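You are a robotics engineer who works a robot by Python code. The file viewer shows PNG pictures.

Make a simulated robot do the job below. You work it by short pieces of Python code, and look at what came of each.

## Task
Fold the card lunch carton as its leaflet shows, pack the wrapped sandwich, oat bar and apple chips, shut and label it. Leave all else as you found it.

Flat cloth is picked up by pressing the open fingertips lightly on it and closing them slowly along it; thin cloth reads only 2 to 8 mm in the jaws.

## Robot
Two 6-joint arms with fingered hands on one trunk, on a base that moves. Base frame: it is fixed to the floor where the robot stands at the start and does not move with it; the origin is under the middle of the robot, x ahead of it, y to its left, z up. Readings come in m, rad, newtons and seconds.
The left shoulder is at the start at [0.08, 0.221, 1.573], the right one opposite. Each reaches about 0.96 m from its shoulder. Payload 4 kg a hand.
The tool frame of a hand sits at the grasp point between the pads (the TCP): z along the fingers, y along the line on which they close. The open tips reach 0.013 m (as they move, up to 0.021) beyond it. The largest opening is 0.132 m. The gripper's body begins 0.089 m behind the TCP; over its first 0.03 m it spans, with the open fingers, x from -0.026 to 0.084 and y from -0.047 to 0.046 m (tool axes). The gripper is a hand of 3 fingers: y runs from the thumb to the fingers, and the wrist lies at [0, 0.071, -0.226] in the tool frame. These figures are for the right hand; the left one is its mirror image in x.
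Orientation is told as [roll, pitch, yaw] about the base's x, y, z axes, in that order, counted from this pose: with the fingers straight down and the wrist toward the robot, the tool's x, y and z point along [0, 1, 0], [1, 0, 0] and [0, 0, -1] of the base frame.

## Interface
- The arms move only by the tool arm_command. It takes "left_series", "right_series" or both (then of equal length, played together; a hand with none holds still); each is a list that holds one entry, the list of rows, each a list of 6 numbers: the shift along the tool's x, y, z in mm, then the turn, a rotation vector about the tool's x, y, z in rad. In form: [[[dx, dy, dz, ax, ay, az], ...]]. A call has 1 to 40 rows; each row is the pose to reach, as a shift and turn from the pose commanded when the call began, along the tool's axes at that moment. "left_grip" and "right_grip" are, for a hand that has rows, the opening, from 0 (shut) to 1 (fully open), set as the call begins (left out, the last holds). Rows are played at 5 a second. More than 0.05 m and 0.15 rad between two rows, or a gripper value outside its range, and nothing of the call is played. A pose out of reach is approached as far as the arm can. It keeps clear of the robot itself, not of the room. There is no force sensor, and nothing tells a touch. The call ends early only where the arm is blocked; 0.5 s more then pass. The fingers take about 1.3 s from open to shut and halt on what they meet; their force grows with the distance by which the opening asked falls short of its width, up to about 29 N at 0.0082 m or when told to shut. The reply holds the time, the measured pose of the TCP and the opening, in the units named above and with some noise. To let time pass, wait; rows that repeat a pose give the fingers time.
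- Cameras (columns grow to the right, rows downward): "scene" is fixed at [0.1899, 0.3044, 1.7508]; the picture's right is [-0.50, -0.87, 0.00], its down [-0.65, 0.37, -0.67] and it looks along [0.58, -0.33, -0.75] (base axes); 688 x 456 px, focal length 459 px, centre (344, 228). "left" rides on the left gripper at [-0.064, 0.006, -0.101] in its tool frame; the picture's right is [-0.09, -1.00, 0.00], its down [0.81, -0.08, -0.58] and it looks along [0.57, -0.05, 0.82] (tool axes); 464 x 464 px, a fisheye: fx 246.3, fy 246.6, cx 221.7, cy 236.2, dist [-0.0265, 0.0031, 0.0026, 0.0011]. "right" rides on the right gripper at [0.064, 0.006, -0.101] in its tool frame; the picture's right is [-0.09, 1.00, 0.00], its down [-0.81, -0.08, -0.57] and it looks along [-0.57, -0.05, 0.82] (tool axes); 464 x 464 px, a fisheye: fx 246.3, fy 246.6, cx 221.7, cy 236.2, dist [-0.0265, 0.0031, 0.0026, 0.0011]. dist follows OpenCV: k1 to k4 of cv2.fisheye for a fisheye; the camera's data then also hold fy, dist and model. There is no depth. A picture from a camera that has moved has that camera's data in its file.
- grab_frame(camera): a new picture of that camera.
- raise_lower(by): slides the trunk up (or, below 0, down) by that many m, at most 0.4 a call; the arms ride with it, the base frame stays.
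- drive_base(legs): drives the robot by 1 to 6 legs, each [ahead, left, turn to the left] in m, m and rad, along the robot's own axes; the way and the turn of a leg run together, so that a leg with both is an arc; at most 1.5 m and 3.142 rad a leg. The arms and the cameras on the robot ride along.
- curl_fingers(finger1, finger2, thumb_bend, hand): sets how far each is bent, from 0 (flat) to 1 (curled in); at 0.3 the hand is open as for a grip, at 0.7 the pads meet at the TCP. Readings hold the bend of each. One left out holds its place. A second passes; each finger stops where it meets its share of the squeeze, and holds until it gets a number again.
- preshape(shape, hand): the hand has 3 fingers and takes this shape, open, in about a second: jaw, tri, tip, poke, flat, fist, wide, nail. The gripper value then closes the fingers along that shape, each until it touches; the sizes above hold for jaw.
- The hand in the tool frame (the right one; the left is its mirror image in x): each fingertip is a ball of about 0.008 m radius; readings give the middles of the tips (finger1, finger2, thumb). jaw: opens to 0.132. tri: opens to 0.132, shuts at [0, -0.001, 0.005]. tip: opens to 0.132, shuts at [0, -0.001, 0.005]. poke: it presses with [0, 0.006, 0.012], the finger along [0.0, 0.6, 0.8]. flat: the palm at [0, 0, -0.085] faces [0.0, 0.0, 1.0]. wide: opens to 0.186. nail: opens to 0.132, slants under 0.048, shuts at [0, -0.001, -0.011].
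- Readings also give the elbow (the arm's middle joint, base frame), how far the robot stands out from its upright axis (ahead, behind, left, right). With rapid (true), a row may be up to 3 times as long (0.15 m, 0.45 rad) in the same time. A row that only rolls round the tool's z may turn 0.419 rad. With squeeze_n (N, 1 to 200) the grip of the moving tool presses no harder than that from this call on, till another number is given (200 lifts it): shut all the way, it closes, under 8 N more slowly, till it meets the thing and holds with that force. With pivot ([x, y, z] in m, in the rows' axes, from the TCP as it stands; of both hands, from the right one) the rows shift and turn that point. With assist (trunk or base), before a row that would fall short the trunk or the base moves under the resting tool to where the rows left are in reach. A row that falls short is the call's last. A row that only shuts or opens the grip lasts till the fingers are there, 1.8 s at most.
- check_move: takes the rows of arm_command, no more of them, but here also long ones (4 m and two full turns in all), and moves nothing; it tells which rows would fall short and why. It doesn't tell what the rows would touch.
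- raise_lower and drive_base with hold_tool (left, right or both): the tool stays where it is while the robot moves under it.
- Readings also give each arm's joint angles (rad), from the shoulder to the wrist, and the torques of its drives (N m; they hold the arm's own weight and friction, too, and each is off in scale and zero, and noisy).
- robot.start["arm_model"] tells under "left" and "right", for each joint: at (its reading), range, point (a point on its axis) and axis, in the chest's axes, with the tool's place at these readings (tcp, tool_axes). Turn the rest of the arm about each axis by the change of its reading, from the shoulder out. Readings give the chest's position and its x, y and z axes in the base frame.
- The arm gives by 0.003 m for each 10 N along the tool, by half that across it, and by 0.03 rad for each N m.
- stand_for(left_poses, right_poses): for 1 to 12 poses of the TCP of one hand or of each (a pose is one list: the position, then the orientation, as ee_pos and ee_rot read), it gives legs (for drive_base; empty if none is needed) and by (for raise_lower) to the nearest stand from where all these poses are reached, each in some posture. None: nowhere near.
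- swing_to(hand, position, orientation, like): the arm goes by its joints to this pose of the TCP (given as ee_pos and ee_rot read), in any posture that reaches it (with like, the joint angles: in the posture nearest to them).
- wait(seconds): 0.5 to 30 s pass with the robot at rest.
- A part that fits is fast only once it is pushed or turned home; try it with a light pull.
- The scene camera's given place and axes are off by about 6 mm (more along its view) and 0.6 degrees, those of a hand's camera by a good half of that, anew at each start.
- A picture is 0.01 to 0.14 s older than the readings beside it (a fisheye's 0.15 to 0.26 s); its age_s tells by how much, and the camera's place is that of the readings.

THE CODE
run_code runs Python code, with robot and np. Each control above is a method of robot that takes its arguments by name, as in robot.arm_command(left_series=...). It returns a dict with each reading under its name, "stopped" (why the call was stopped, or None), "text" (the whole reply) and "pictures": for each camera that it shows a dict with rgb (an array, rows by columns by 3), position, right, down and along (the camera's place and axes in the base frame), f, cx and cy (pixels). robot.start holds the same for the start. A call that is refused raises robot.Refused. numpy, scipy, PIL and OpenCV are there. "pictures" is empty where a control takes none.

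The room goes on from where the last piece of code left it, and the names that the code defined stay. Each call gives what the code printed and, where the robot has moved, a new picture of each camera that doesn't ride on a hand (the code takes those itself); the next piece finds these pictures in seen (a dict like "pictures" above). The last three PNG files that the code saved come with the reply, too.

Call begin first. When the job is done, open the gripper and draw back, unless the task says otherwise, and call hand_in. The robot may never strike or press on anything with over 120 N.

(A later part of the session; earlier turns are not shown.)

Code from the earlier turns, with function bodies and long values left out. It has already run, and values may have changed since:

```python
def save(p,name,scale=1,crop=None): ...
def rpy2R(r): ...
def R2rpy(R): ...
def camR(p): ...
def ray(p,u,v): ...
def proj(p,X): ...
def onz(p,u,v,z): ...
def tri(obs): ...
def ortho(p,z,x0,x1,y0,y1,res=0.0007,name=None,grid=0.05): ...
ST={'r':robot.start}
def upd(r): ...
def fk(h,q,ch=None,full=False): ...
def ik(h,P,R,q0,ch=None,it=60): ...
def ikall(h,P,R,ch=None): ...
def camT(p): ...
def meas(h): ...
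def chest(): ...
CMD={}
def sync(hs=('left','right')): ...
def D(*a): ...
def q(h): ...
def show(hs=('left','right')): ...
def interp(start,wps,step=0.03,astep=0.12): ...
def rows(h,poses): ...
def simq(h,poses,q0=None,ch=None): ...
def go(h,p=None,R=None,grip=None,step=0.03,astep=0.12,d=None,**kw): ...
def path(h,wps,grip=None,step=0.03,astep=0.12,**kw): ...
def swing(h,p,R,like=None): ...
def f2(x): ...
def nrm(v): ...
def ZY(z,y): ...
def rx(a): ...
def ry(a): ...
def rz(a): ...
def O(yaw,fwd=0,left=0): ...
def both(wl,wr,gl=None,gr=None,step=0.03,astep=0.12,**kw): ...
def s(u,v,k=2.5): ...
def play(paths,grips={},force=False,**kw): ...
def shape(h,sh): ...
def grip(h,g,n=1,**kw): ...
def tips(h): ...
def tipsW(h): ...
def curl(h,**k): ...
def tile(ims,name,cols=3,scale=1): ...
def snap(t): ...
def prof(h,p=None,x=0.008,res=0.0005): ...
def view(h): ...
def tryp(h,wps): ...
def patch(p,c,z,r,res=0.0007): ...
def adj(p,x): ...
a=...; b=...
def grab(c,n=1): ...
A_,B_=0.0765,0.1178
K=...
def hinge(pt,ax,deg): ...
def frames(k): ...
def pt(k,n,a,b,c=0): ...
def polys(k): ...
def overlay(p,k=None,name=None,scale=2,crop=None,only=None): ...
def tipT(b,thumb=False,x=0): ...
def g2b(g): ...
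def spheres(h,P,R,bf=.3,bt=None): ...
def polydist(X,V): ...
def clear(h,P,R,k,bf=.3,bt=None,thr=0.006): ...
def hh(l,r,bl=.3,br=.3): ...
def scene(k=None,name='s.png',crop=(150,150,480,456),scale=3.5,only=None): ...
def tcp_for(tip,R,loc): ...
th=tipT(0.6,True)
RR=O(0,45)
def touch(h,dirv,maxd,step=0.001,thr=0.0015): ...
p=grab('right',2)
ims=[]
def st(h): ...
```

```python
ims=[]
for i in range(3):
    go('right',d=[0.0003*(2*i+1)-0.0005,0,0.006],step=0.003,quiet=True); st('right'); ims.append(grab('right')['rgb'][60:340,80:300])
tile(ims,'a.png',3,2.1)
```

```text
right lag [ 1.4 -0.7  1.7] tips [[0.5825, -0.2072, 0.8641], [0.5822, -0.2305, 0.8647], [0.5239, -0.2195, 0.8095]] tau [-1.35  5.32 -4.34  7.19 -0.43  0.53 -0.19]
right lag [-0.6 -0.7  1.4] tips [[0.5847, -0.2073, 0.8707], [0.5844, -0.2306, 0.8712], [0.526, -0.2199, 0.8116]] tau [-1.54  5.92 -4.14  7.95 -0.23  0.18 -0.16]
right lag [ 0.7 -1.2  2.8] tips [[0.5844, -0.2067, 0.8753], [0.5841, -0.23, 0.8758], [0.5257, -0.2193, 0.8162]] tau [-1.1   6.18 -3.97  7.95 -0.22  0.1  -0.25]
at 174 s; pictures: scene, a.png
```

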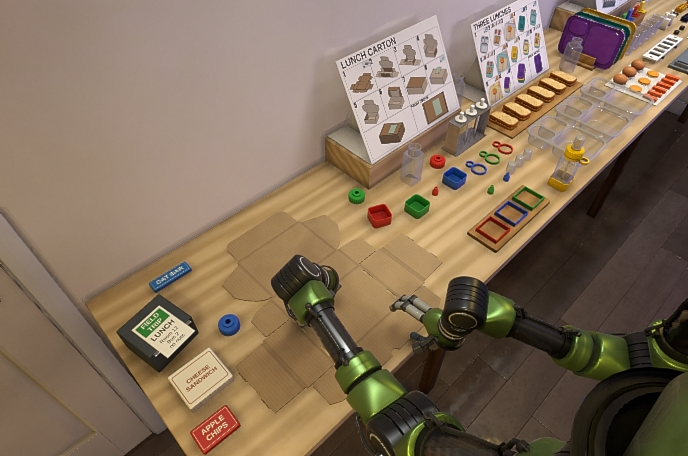

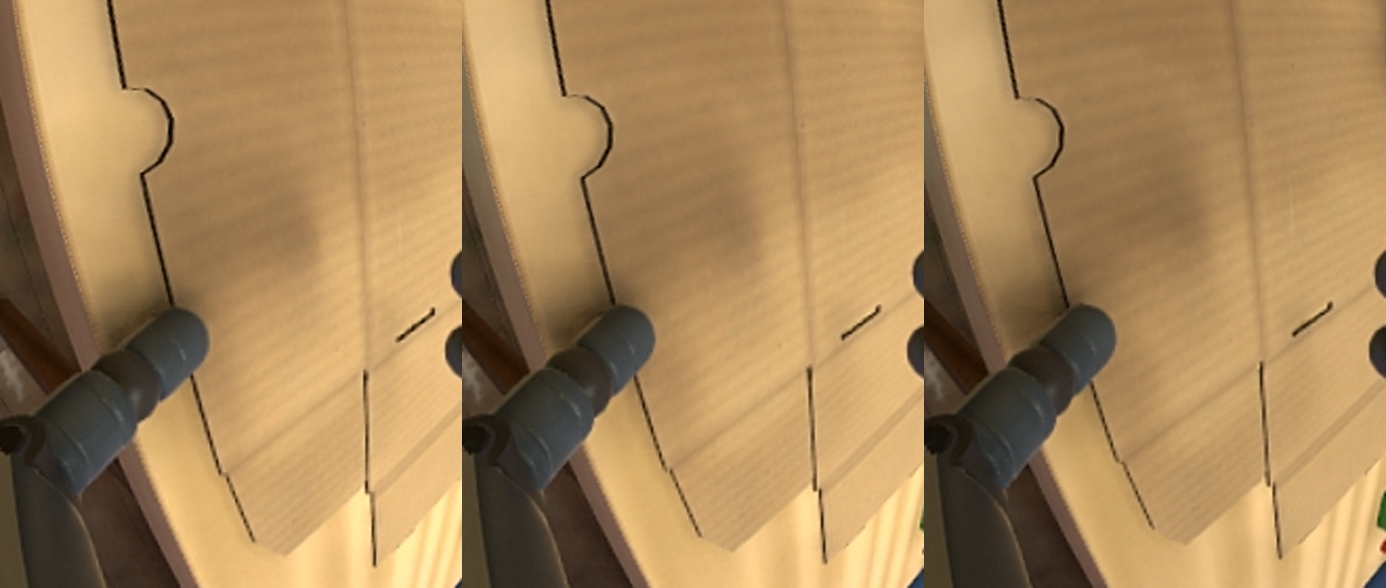

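```python
ims=[]
for i in range(3):
    go('right',d=[0.001*(i+1),0,0.006],step=0.003,quiet=True); st('right'); ims.append(grab('right')['rgb'][60:340,80:300])
tile(ims,'a.png',3,2.1); scene(K);
```

```text
right lag [-0.1 -1.5  1.2] tips [[0.5862, -0.2064, 0.8829], [0.5859, -0.2297, 0.8834], [0.5276, -0.219, 0.8238]] tau [-1.02  5.52 -4.11  7.93 -0.21  0.17 -0.22]
right lag [ 0.1 -2.2  0.8] tips [[0.588, -0.2057, 0.8893], [0.5877, -0.229, 0.8898], [0.5294, -0.2183, 0.8302]] tau [-1.03  6.33 -4.19  8.09 -0.22  0.13 -0.21]
right lag [ 1.6 -3.1  1.8] tips [[0.5895, -0.2048, 0.8943], [0.5892, -0.2281, 0.8948], [0.5308, -0.2174, 0.8352]] tau [-2.2   6.36 -4.18  7.97 -0.27  0.12 -0.12]
at 177 s; pictures: scene, a.png, s.png
```

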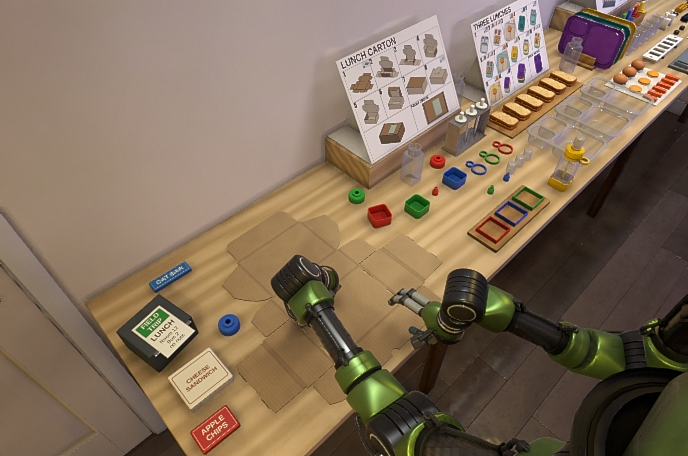

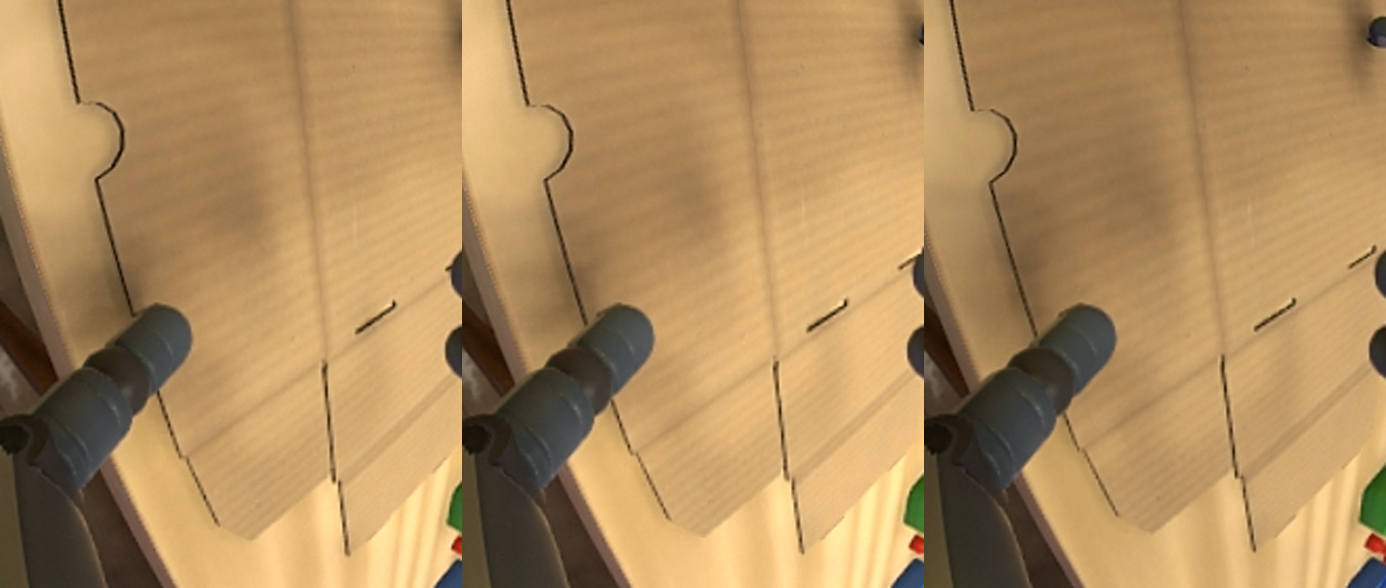

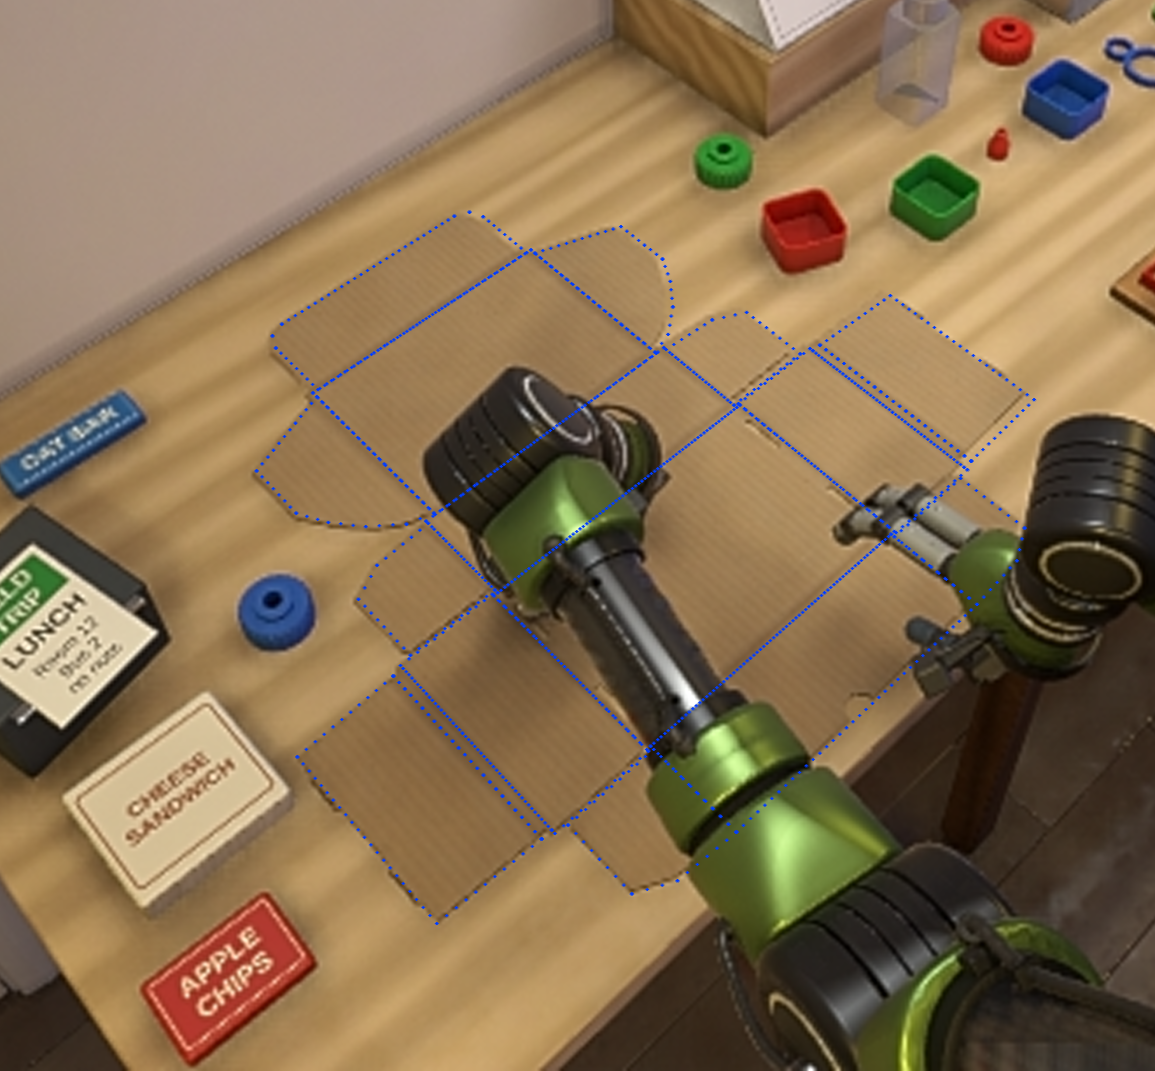

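```python
go('right',d=[-0.01,-0.08,0.05],quiet=True)
go('left',d=[0,0,0.025],quiet=True)
go('left',[0.73,-0.16,0.83],O(90,5),grip=1.0)
go('left',[0.73,-0.16,0.821],step=0.005,quiet=True)
touch('left',[0,0,-1],0.015,thr=0.0025)
go('left',d=[-0.048,0,0],step=0.006); st('left')
go('left',d=[0,0,0.02],quiet=True)
p=scene(None)
ortho(p,0.802,0.42,1.08,-0.5,0.2,0.0007,'a.png');
```

```text
left p [ 0.7295 -0.1605  0.8284] rpy [-4.9  0.1 90.1] err mm [-0.5 -0.5 -1.6] w 0.1302 q [-0.26  0.54  0.    1.11  0.66 -1.4   1.78]
touch left after 0.007 lag 0.0027 tcp [ 0.729  -0.1608  0.816 ] tips [[0.7405, -0.0869, 0.8124], [0.7163, -0.087, 0.8099], [0.7304, -0.2373, 0.8118]] dtau [ 0.5 -2.3  0.4 -1.7 -0.3  0.  -0.1]
left p [ 0.6806 -0.1607  0.8142] rpy [-5.  -0.2 90. ] err mm [-1.4 -0.7  0.2] w 0.1307 q [-0.29  0.39  0.    1.3   0.64 -1.42  1.82]
left lag [ 1.4  0.7 -0.2] tips [[0.6925, -0.0868, 0.8108], [0.6682, -0.0868, 0.8082], [0.6816, -0.2357, 0.8104]] tau [-0.23 10.84 -0.42  4.22  0.77 -0.11  0.34]
at 188 s; pictures: scene, s.png, a.png
```

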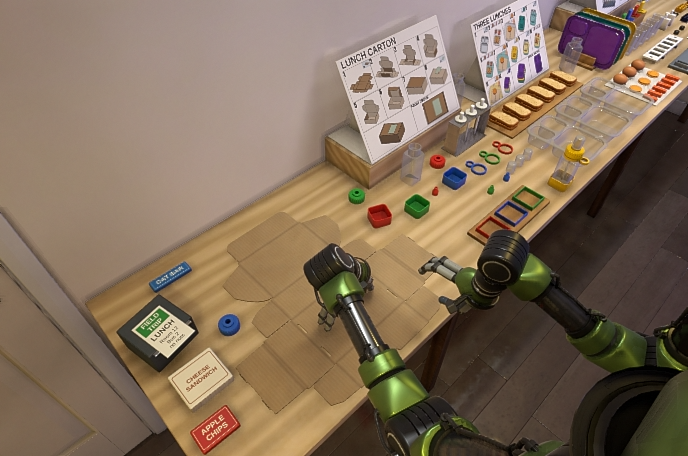

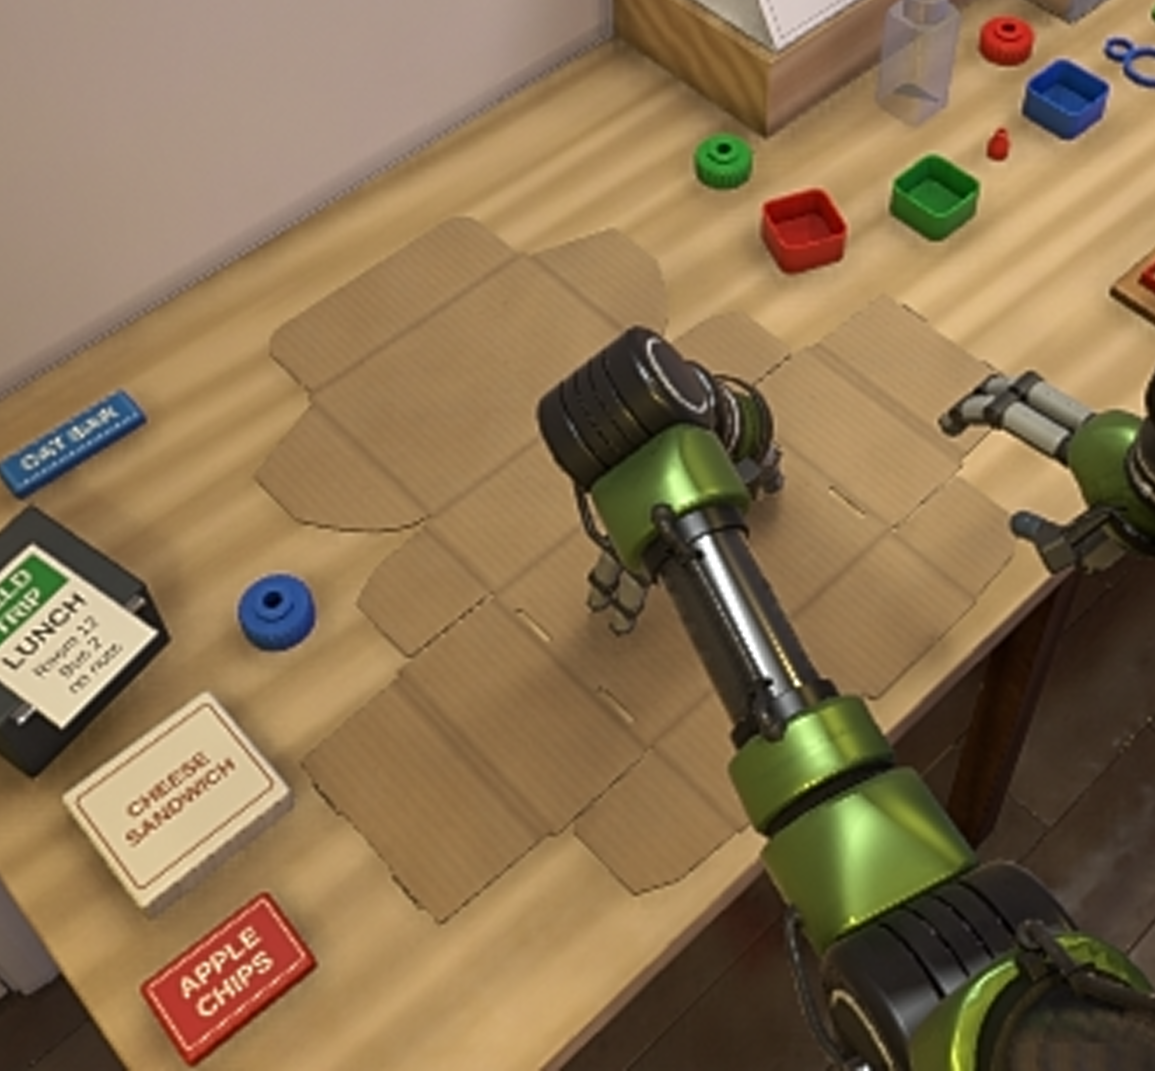

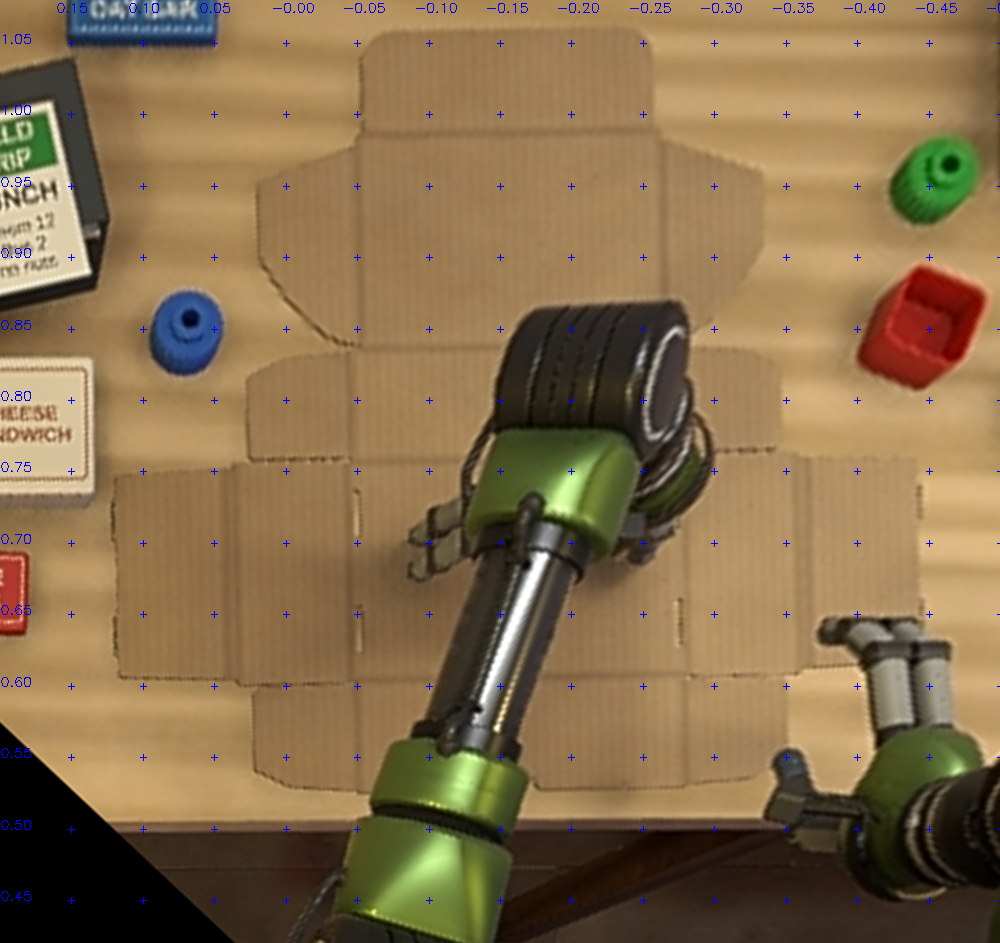

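```python
go('left',[0.73,-0.16,0.83],O(90,2),quiet=True); st('left')
go('left',[0.73,-0.16,0.809],step=0.005,quiet=True); st('left')
go('left',d=[-0.02,0,0],step=0.005,quiet=True); st('left')
p=grab('scene',2)
ortho(p,0.802,0.42,1.08,-0.5,0.2,0.0009,'a.png');
```

```text
left lag [ 0.2 -0.7  1.4] tips [[0.7416, -0.0854, 0.8243], [0.7172, -0.0853, 0.8231], [0.7304, -0.2343, 0.8249]] tau [ 0.25 18.71 -0.21  6.25  0.55  0.49  0.08]
left lag [-1.3  0.6 -5.1] tips [[0.7431, -0.0851, 0.8101], [0.7197, -0.0858, 0.8084], [0.7318, -0.2356, 0.8103]] tau [ 1.02 11.17 -0.13  2.62 -0.24  0.79 -0.22]
left lag [-4.1  0.7 -5.3] tips [[0.7265, -0.0865, 0.8095], [0.7027, -0.0858, 0.8087], [0.7137, -0.2363, 0.81]] tau [-1.15  7.13 -0.5   1.03  0.4  -0.93  0.66]
at 192 s; pictures: scene, a.png
```

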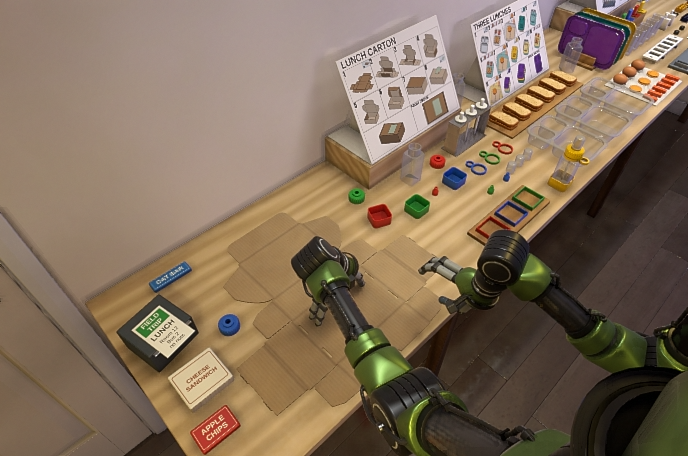

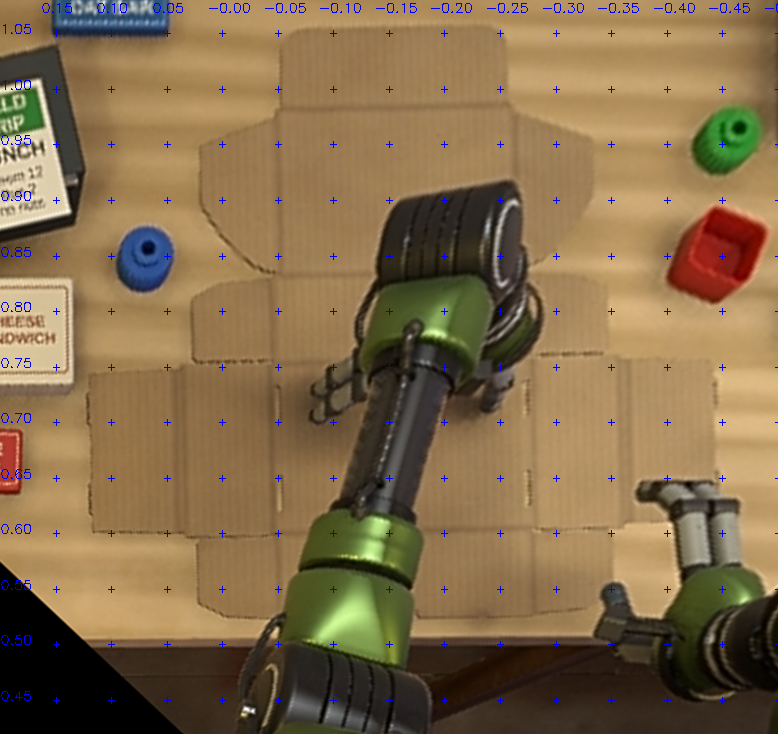

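```python
go('left',d=[0,0,0.04],quiet=True)
shape('right','jaw')
both([([0.782,0.072,0.87],O(90,8))],[([0.62,-0.40,0.92],O(-45,35)),([0.790,-0.395,0.87],O(-90,8))],0.1,0.1)
both([([0.782,0.072,0.824],O(90,8))],[([0.790,-0.395,0.824],O(-90,8))],step=0.015)
touch('left',[0,0,-1],0.02,thr=0.003); touch('right',[0,0,-1],0.02,thr=0.003)
a=grab('left');b=grab('right'); tile([a['rgb'],b['rgb']],'a.png',2,1.5)
```

```text
IK fail right 0.016 [ 0.14  0.67  0.    0.99  0.71 -1.63  1.44]
Traceback (most recent call last):
  File "code29", line 4, in <module>
    both([([0.782,0.072,0.87],O(90,8))],[([0.62,-0.40,0.92],O(-45,35)),([0.790,-0.395,0.87],O(-90,8))],0.1,0.1)
    ~~~~^^^^^^^^^^^^^^^^^^^^^^^^^^^^^^^^^^^^^^^^^^^^^^^^^^^^^^^^^^^^^^^^^^^^^^^^^^^^^^^^^^^^^^^^^^^^^^^^^^^^^^^
  File "code13", line 15, in both
    return play({'left':interp(CMD['left'],wl,step,astep),'right':interp(CMD['right'],wr,step,astep)},{'left':gl,'right':gr},**kw)
  File "code15", line 6, in play
    print('IK fail',h,round(e,4),Q[-1].round(2)); raise RuntimeError('ik')
                                                  ^^^^^^^^^^^^^^^^^^^^^^^^
RuntimeError: ik
at 193 s; pictures: scene
```

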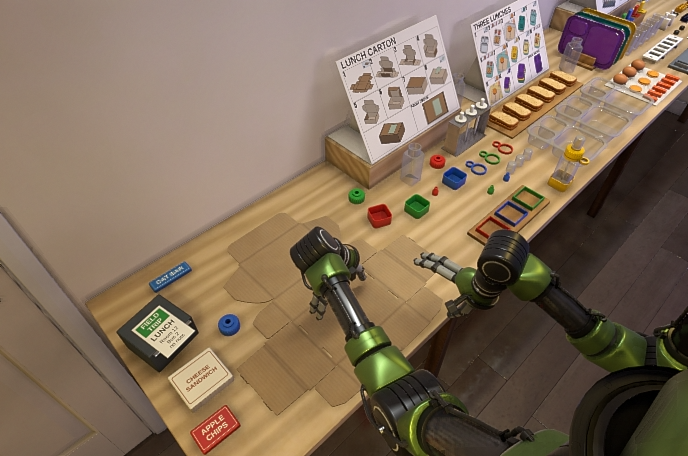

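```python
both([([0.782,0.072,0.87],O(90,8))],[([0.62,-0.38,0.90],O(-55,50)),([0.72,-0.39,0.88],O(-90,35)),([0.790,-0.395,0.87],O(-90,8))],0.1,0.1)
both([([0.782,0.072,0.824],O(90,8))],[([0.790,-0.395,0.824],O(-90,8))],step=0.015)
touch('left',[0,0,-1],0.02,thr=0.003); touch('right',[0,0,-1],0.02,thr=0.003)
a=grab('left');b=grab('right'); tile([a['rgb'],b['rgb']],'a.png',2,1.5)
```

```text
left p [0.7798 0.0711 0.8685] rpy [-7.9  0.1 89.7] err mm [-2.2 -0.9 -1.5] w 0.0115 q [ 0.14  0.62  0.    1.09  0.72 -1.66  1.46]
right p [ 0.791  -0.3929  0.8697] rpy [  7.8  -0.5 -90. ] err mm [ 1.   2.1 -0.3] w 0.0137 q [ 0.13  0.66  0.    1.03  0.7  -1.64  1.45]
left p [0.781  0.0707 0.8227] rpy [-7.9  0.1 89.7] err mm [-1.  -1.3 -1.3] w 0.0115 q [ 0.14  0.63  0.    0.94  0.71 -1.55  1.36]
right p [ 0.7901 -0.3926  0.8234] rpy [  7.8  -0.5 -90. ] err mm [ 0.1  2.4 -0.6] w 0.0137 q [ 0.13  0.66  0.    0.88  0.7  -1.53  1.36]
touch left after 0.012 lag 0.0038 tcp [0.7814 0.0719 0.8145] tips [[0.7941, 0.0868, 0.8113], [0.771, 0.086, 0.8087], [0.7812, 0.056, 0.81]] dtau [-1.3 -4.2  0.2 -3.5 -0.4  1.1 -0.4]
touch right after 0.012 lag 0.0033 tcp [ 0.7903 -0.3941  0.8148] tips [[0.8032, -0.409, 0.8121], [0.7795, -0.4093, 0.8082], [0.7906, -0.3791, 0.8101]] dtau [-0.2 -3.3 -0.1 -2.2 -0.3  0.2 -0.1]
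at 213 s; pictures: scene, a.png
```

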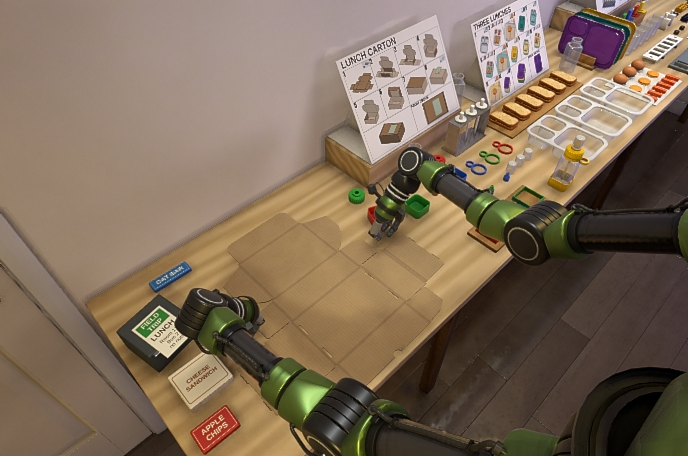

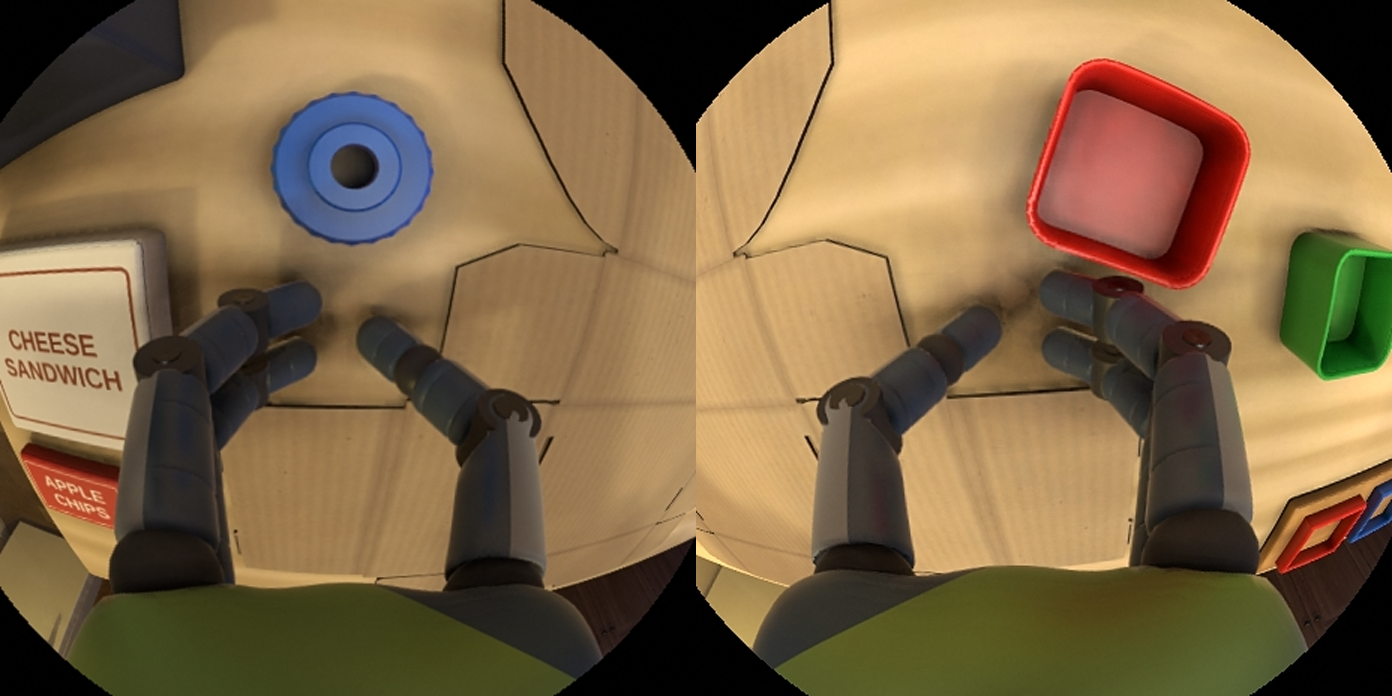

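```python
both([([0.722,0.072,CMD['left'][0][2]],O(90,8))],[([0.722,-0.395,CMD['right'][0][2]],O(-90,8))],step=0.005)
st('left');st('right')
a=grab('left');b=grab('right'); tile([a['rgb'],b['rgb']],'a.png',2,1.5)
```

```text
left p [0.7241 0.0722 0.8158] rpy [-8.1 -0.1 89.8] err mm [2.1 0.2 3.8] w 0.0118 q [ 0.16  0.44  0.    1.23  0.71 -1.64  1.42]
right p [ 0.7239 -0.3934  0.8169] rpy [  8.1  -0.5 -89.7] err mm [1.9 1.6 4.9] w 0.0137 q [ 0.15  0.44  0.    1.23  0.7  -1.64  1.43]
left lag [-2.1 -0.2 -3.8] tips [[0.7368, 0.0871, 0.8127], [0.7135, 0.0864, 0.8094], [0.7248, 0.0569, 0.8122]] tau [ 0.24  8.38 -0.41  1.5  -0.11 -0.65  0.57]
right lag [-1.9 -1.6 -4.9] tips [[0.7369, -0.4082, 0.8142], [0.7129, -0.4089, 0.8102], [0.7242, -0.3784, 0.8122]] tau [-1.62 10.89 -3.91  5.08  0.06 -0.61  0.14]
at 217 s; pictures: scene, a.png
```

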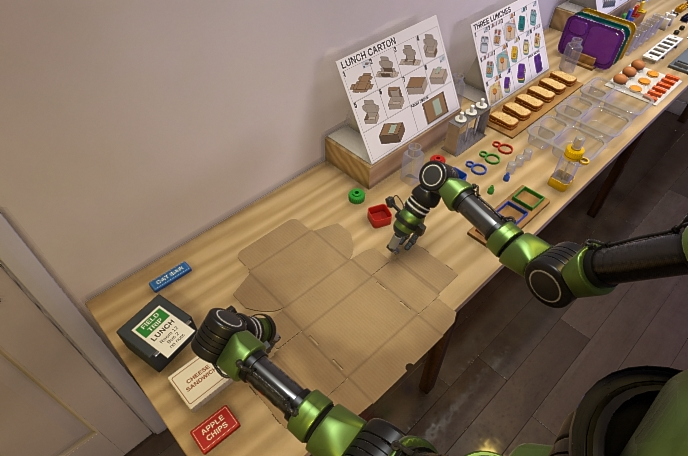

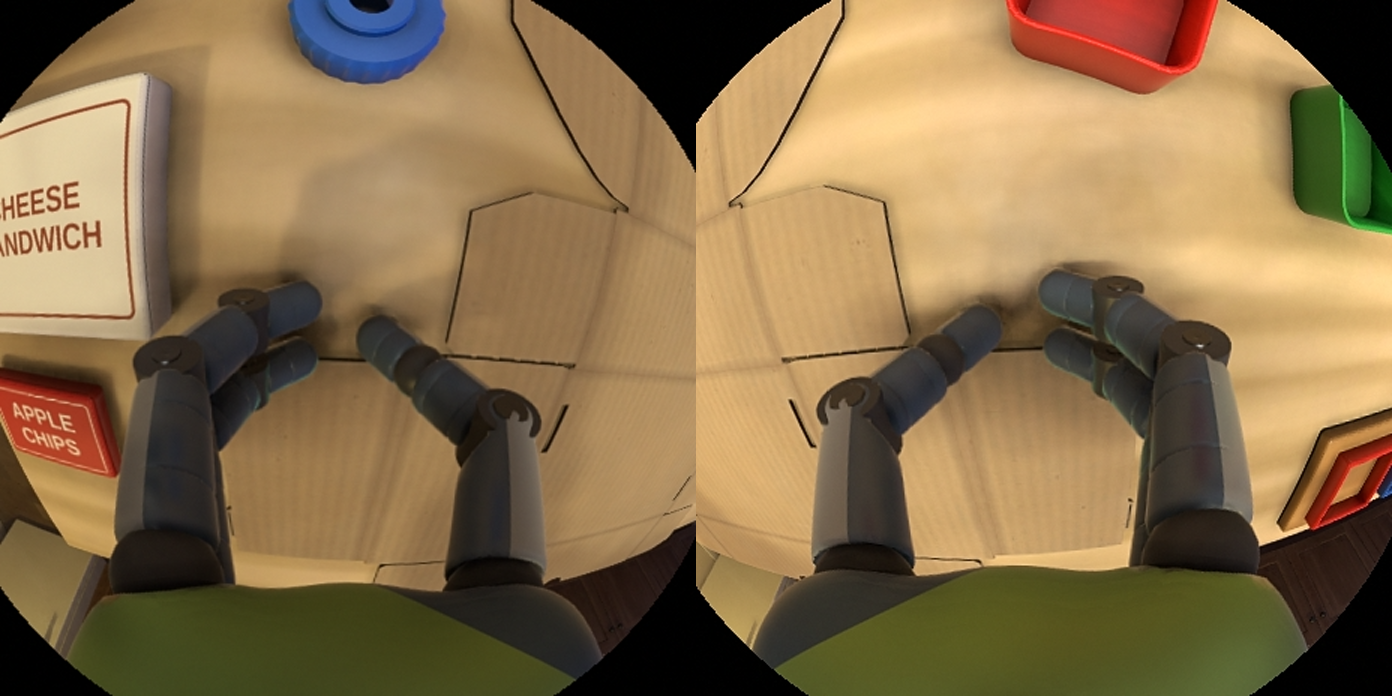

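```python
both([([0.656,0.072,CMD['left'][0][2]],O(90,8))],[([0.656,-0.395,CMD['right'][0][2]],O(-90,8))],step=0.005)
st('left');st('right')
both([([0.664,0.072,0.82],O(90,8)),([0.66,0.10,0.89],O(90,30))],[([0.664,-0.395,0.82],O(-90,8)),([0.66,-0.42,0.89],O(-90,30))],1,1,step=0.02)
a=grab('left');b=grab('right'); p=grab('scene',2)
tile([ortho(x,0.802,0.38,1.0,-0.5,0.2,0.001) for x in (a,b,p)],'a.png',2)
```

```text
left p [0.6596 0.0724 0.8168] rpy [-8.4 -0.2 89.8] err mm [3.6 0.4 4.8] w 0.0119 q [ 0.18  0.25  0.    1.5   0.72 -1.72  1.46]
right p [ 0.6589 -0.3938  0.8171] rpy [  8.2  -0.6 -89.7] err mm [2.9 1.2 5.1] w 0.0132 q [ 0.17  0.25  0.    1.51  0.71 -1.71  1.47]
left lag [-3.6 -0.4 -4.8] tips [[0.6723, 0.0874, 0.8138], [0.6488, 0.0871, 0.8103], [0.6604, 0.0572, 0.8131]] tau [ 0.93  4.9  -0.04  1.75 -0.07 -0.96  0.61]
right lag [-2.9 -1.2 -5.1] tips [[0.672, -0.4087, 0.8145], [0.6487, -0.4094, 0.8088], [0.6592, -0.3789, 0.8123]] tau [-1.12  6.64 -4.24  3.98 -0.1  -0.81  0.2 ]
left p [0.6593 0.1007 0.8873] rpy [-29.7   0.   89.8] err mm [-0.7  0.7 -2.7] w 0.1321 q [ 0.28  0.08  0.    1.85  0.81 -1.64  1.28]
right p [ 0.6605 -0.4162  0.89  ] rpy [ 29.9  -0.3 -90.1] err mm [ 0.5  3.8 -0. ] w 0.1312 q [ 0.26  0.08  0.    1.86  0.8  -1.62  1.29]
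at 221 s; pictures: scene, a.png
```

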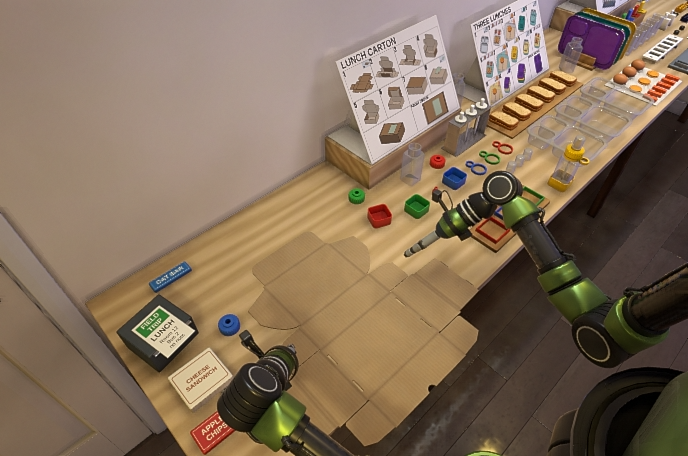

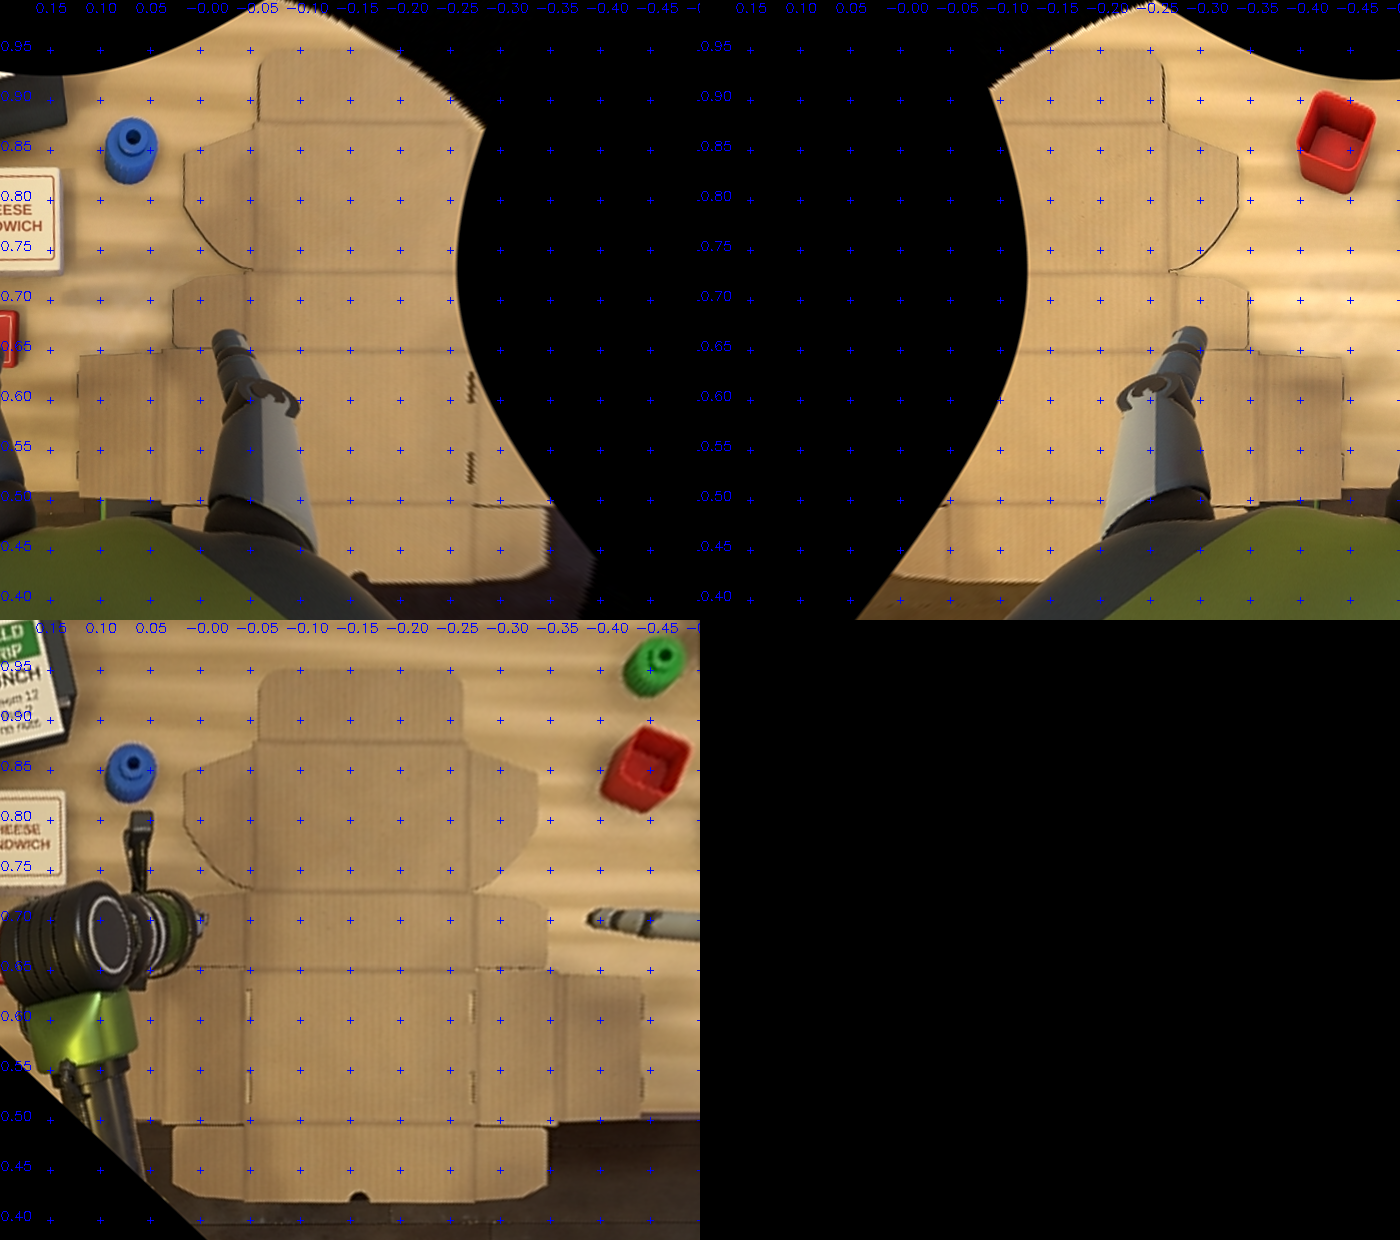

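```python
K.update(x=0.572,y=-0.1595,z=0.8015,yaw=-0.1)
def bodymove(fn,**kw):
    c0=chest(); old={h:(CMD[h][0]-meas(h)[0],CMD[h][1]@meas(h)[1].T) for h in CMD}
    r=upd(fn(**kw))
    if r['stopped']: print('STOPPED',r['stopped'])
    for h in CMD: CMD[h]=(meas(h)[0]+old[h][0],old[h][1]@meas(h)[1])
    print('chest',chest()[0],'heading',r['robot x, y, heading'])
def lift(by,**kw): bodymove(robot.raise_lower,by=by,**kw)
def drive(a,l=0,t=0,**kw): bodymove(robot.drive_base,legs=[[a,l,t]],**kw)
lift(0.04); drive(-0.08)
show()
RH=O(90,3)
path('left',[([0.60,0.0,0.88],O(90,15)),([0.622,-0.07,0.83],RH)])
go('left',[0.622,-0.07,0.8105],step=0.006); st('left')
RR=O(0,50); th=tipT(0.5,True)
def arcF(a,r=0.06,v=-0.05,off=0.0095): 
    k=dict(K,F=a); return pt(k,'F',-A_-r,v,-off)
curl('right',finger1=0.4,finger2=0.4,thumb_bend=0.5)
wps=[([0.50,-0.42,0.91],O(-60,55)),(tcp_for([0.385,-0.36,0.85],RR,th),RR),(tcp_for([0.385,-0.21,0.775],RR,th),RR),(tcp_for([0.435,-0.21,0.775],RR,th),RR)]
print(tryp('right',wps))
for P_,R_ in interp(CMD['right'],wps): 
    c=clear('right',P_,R_,K,.4,.5)
    if c: print(P_,c)
for a in range(0,151,30):
    P_=tcp_for(arcF(a),RR,th); print(a,clear('right',P_,RR,dict(K,F=a),.4,.5),hh(CMD['left'],(P_,RR),.3,.4),clear('left',*CMD['left'],dict(K,F=a)),ik('right',P_,RR,[-.5,0,0,2,0,-1.7,.5])[0].round(2))
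```

```text
chest [ 0.0804 -0.1609  1.4081] heading [0.1139, -0.1348, 0.238]
chest [ 0.0043 -0.1607  1.4083] heading [0.0343, -0.1564, 0.234]
left p [0.5828 0.1013 0.9282] rpy [-29.7  -0.1  89.7] err mm [-0.7  0.7 -2.7] w 0.1321 q [ 0.28  0.08  0.    1.85  0.81 -1.64  1.28]
right p [ 0.5837 -0.4172  0.9285] rpy [ 29.8  -0.3 -90.1] err mm [ 0.5  3.8 -0. ] w 0.1312 q [ 0.26  0.09  0.    1.86  0.8  -1.62  1.29]
left p [ 0.6169 -0.0735  0.8278] rpy [-2.5 -0.2 90. ] err mm [-5.1 -3.5 -2.2] w 0.1321 q [-0.12  0.41  0.    1.2   0.69 -1.49  1.66]
left p [ 0.6189 -0.0721  0.8141] rpy [-2.8 -0.1 90.2] err mm [-3.1 -2.1  3.6] w 0.132 q [-0.11  0.42  0.    1.14  0.69 -1.45  1.62]
left lag [ 3.1  2.1 -3.6] tips [[0.6307, 0.0034, 0.8094], [0.6068, 0.0026, 0.809], [0.6197, -0.1475, 0.8097]] tau [ 0.13  9.31 -0.2   2.63 -0.21  0.74 -0.12]
(np.float64(0.0), array([-0.6 , -0.2 ,  0.  ,  1.81, -0.1 , -1.46,  0.6 ]))
0 {'F': ('thd', -5)} (121, 'thp', 'f1tip') {'base': ('thtip', -3), 'SL': ('f2tip', -4), 'table': ('f2tip', -4)} [-0.6  -0.2   0.    1.85 -0.1  -1.51  0.59]
30 {'F': ('thd', 1)} (121, 'palm', 'f1tip') {'base': ('thtip', -3), 'SL': ('f2tip', -4), 'table': ('f2tip', -4)} [-0.59 -0.19  0.    1.94 -0.1  -1.6   0.58]
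60 {'F': ('thtip', 1)} (106, 'palm', 'f1tip') {'base': ('thtip', -3), 'SL': ('f2tip', -4), 'table': ('f2tip', -4)} [-0.56 -0.14  0.    1.97 -0.09 -1.68  0.54]
90 {'F': ('thtip', 2)} (90, 'palm', 'f1tip') {'base': ('thtip', -3), 'SL': ('f2tip', -4), 'table': ('f2tip', -4)} [-0.52 -0.07  0.    1.93 -0.09 -1.71  0.5 ]
120 {'F': ('thtip', 2)} (76, 'palm', 'f1tip') {'base': ('thtip', -3), 'SL': ('f2tip', -4), 'table': ('f2tip', -4)} [-0.47  0.    0.    1.85 -0.08 -1.69  0.46]
150 {'F': ('thtip', 1)} (70, 'palm', 'f1d') {'base': ('thtip', -3), 'SL': ('f2tip', -4), 'table': ('f2tip', -4)} [-0.45  0.05  0.    1.73 -0.07 -1.63  0.43]
at 229 s; pictures: scene
```

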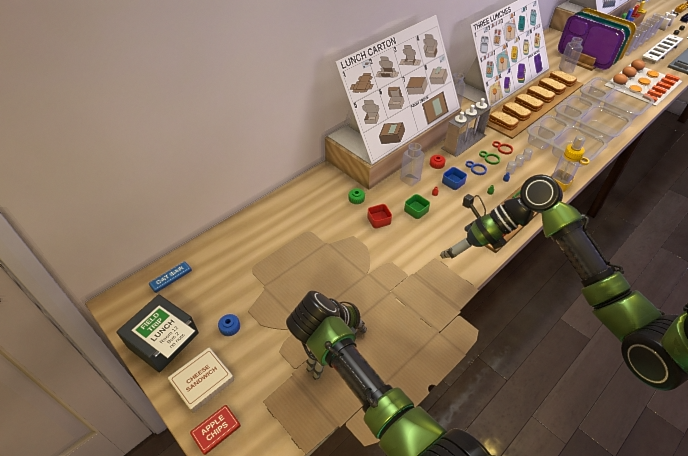

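```python
path('right',wps)
path('right',[(tcp_for(arcF(a),RR,th),RR) for a in range(0,101,5)],step=0.01); st('right'); st('left')
p1=grab('right')
go('right',d=[-0.06,0,0.0],step=0.01); robot.wait(seconds=1)
p2=grab('right')
tile([overlay(p1,dict(K,F=100),scale=1.5),overlay(p2,dict(K,F=70),scale=1.5)],'a.png',2)
scene(dict(K,F=70));
```

```text
right p [ 0.4547 -0.208   0.8106] rpy [ -0.1 -50.1   0. ] err mm [-3.7  2.   0.3] w 0.0862 q [-0.62 -0.21  0.    1.82 -0.1  -1.47  0.62]
right p [ 0.5156 -0.2059  0.8992] rpy [ -0.5 -49.7   0.3] err mm [-4.2  3.5  1.7] w 0.0765 q [-0.52 -0.05  0.    1.93 -0.09 -1.73  0.5 ]
right lag [ 4.2 -3.5 -1.7] tips [[0.5564, -0.1936, 0.9403], [0.5571, -0.2174, 0.9408], [0.5004, -0.2064, 0.8711]] tau [-0.79 10.12 -4.19  8.76 -0.71  1.14 -0.15]
left lag [ 1.2  2.3 -4.4] tips [[0.6324, 0.0024, 0.8108], [0.6087, -0.0002, 0.808], [0.6219, -0.1469, 0.8106]] tau [-0.49  7.19 -0.2   0.76 -0.08 -0.31  0.05]
right p [ 0.459  -0.2056  0.8977] rpy [ -0.3 -50.    0.2] err mm [-0.8  3.7  0.2] w 0.0719 q [-0.62 -0.18  0.    2.05 -0.11 -1.73  0.59]
at 242 s; pictures: scene, a.png, s.png
```

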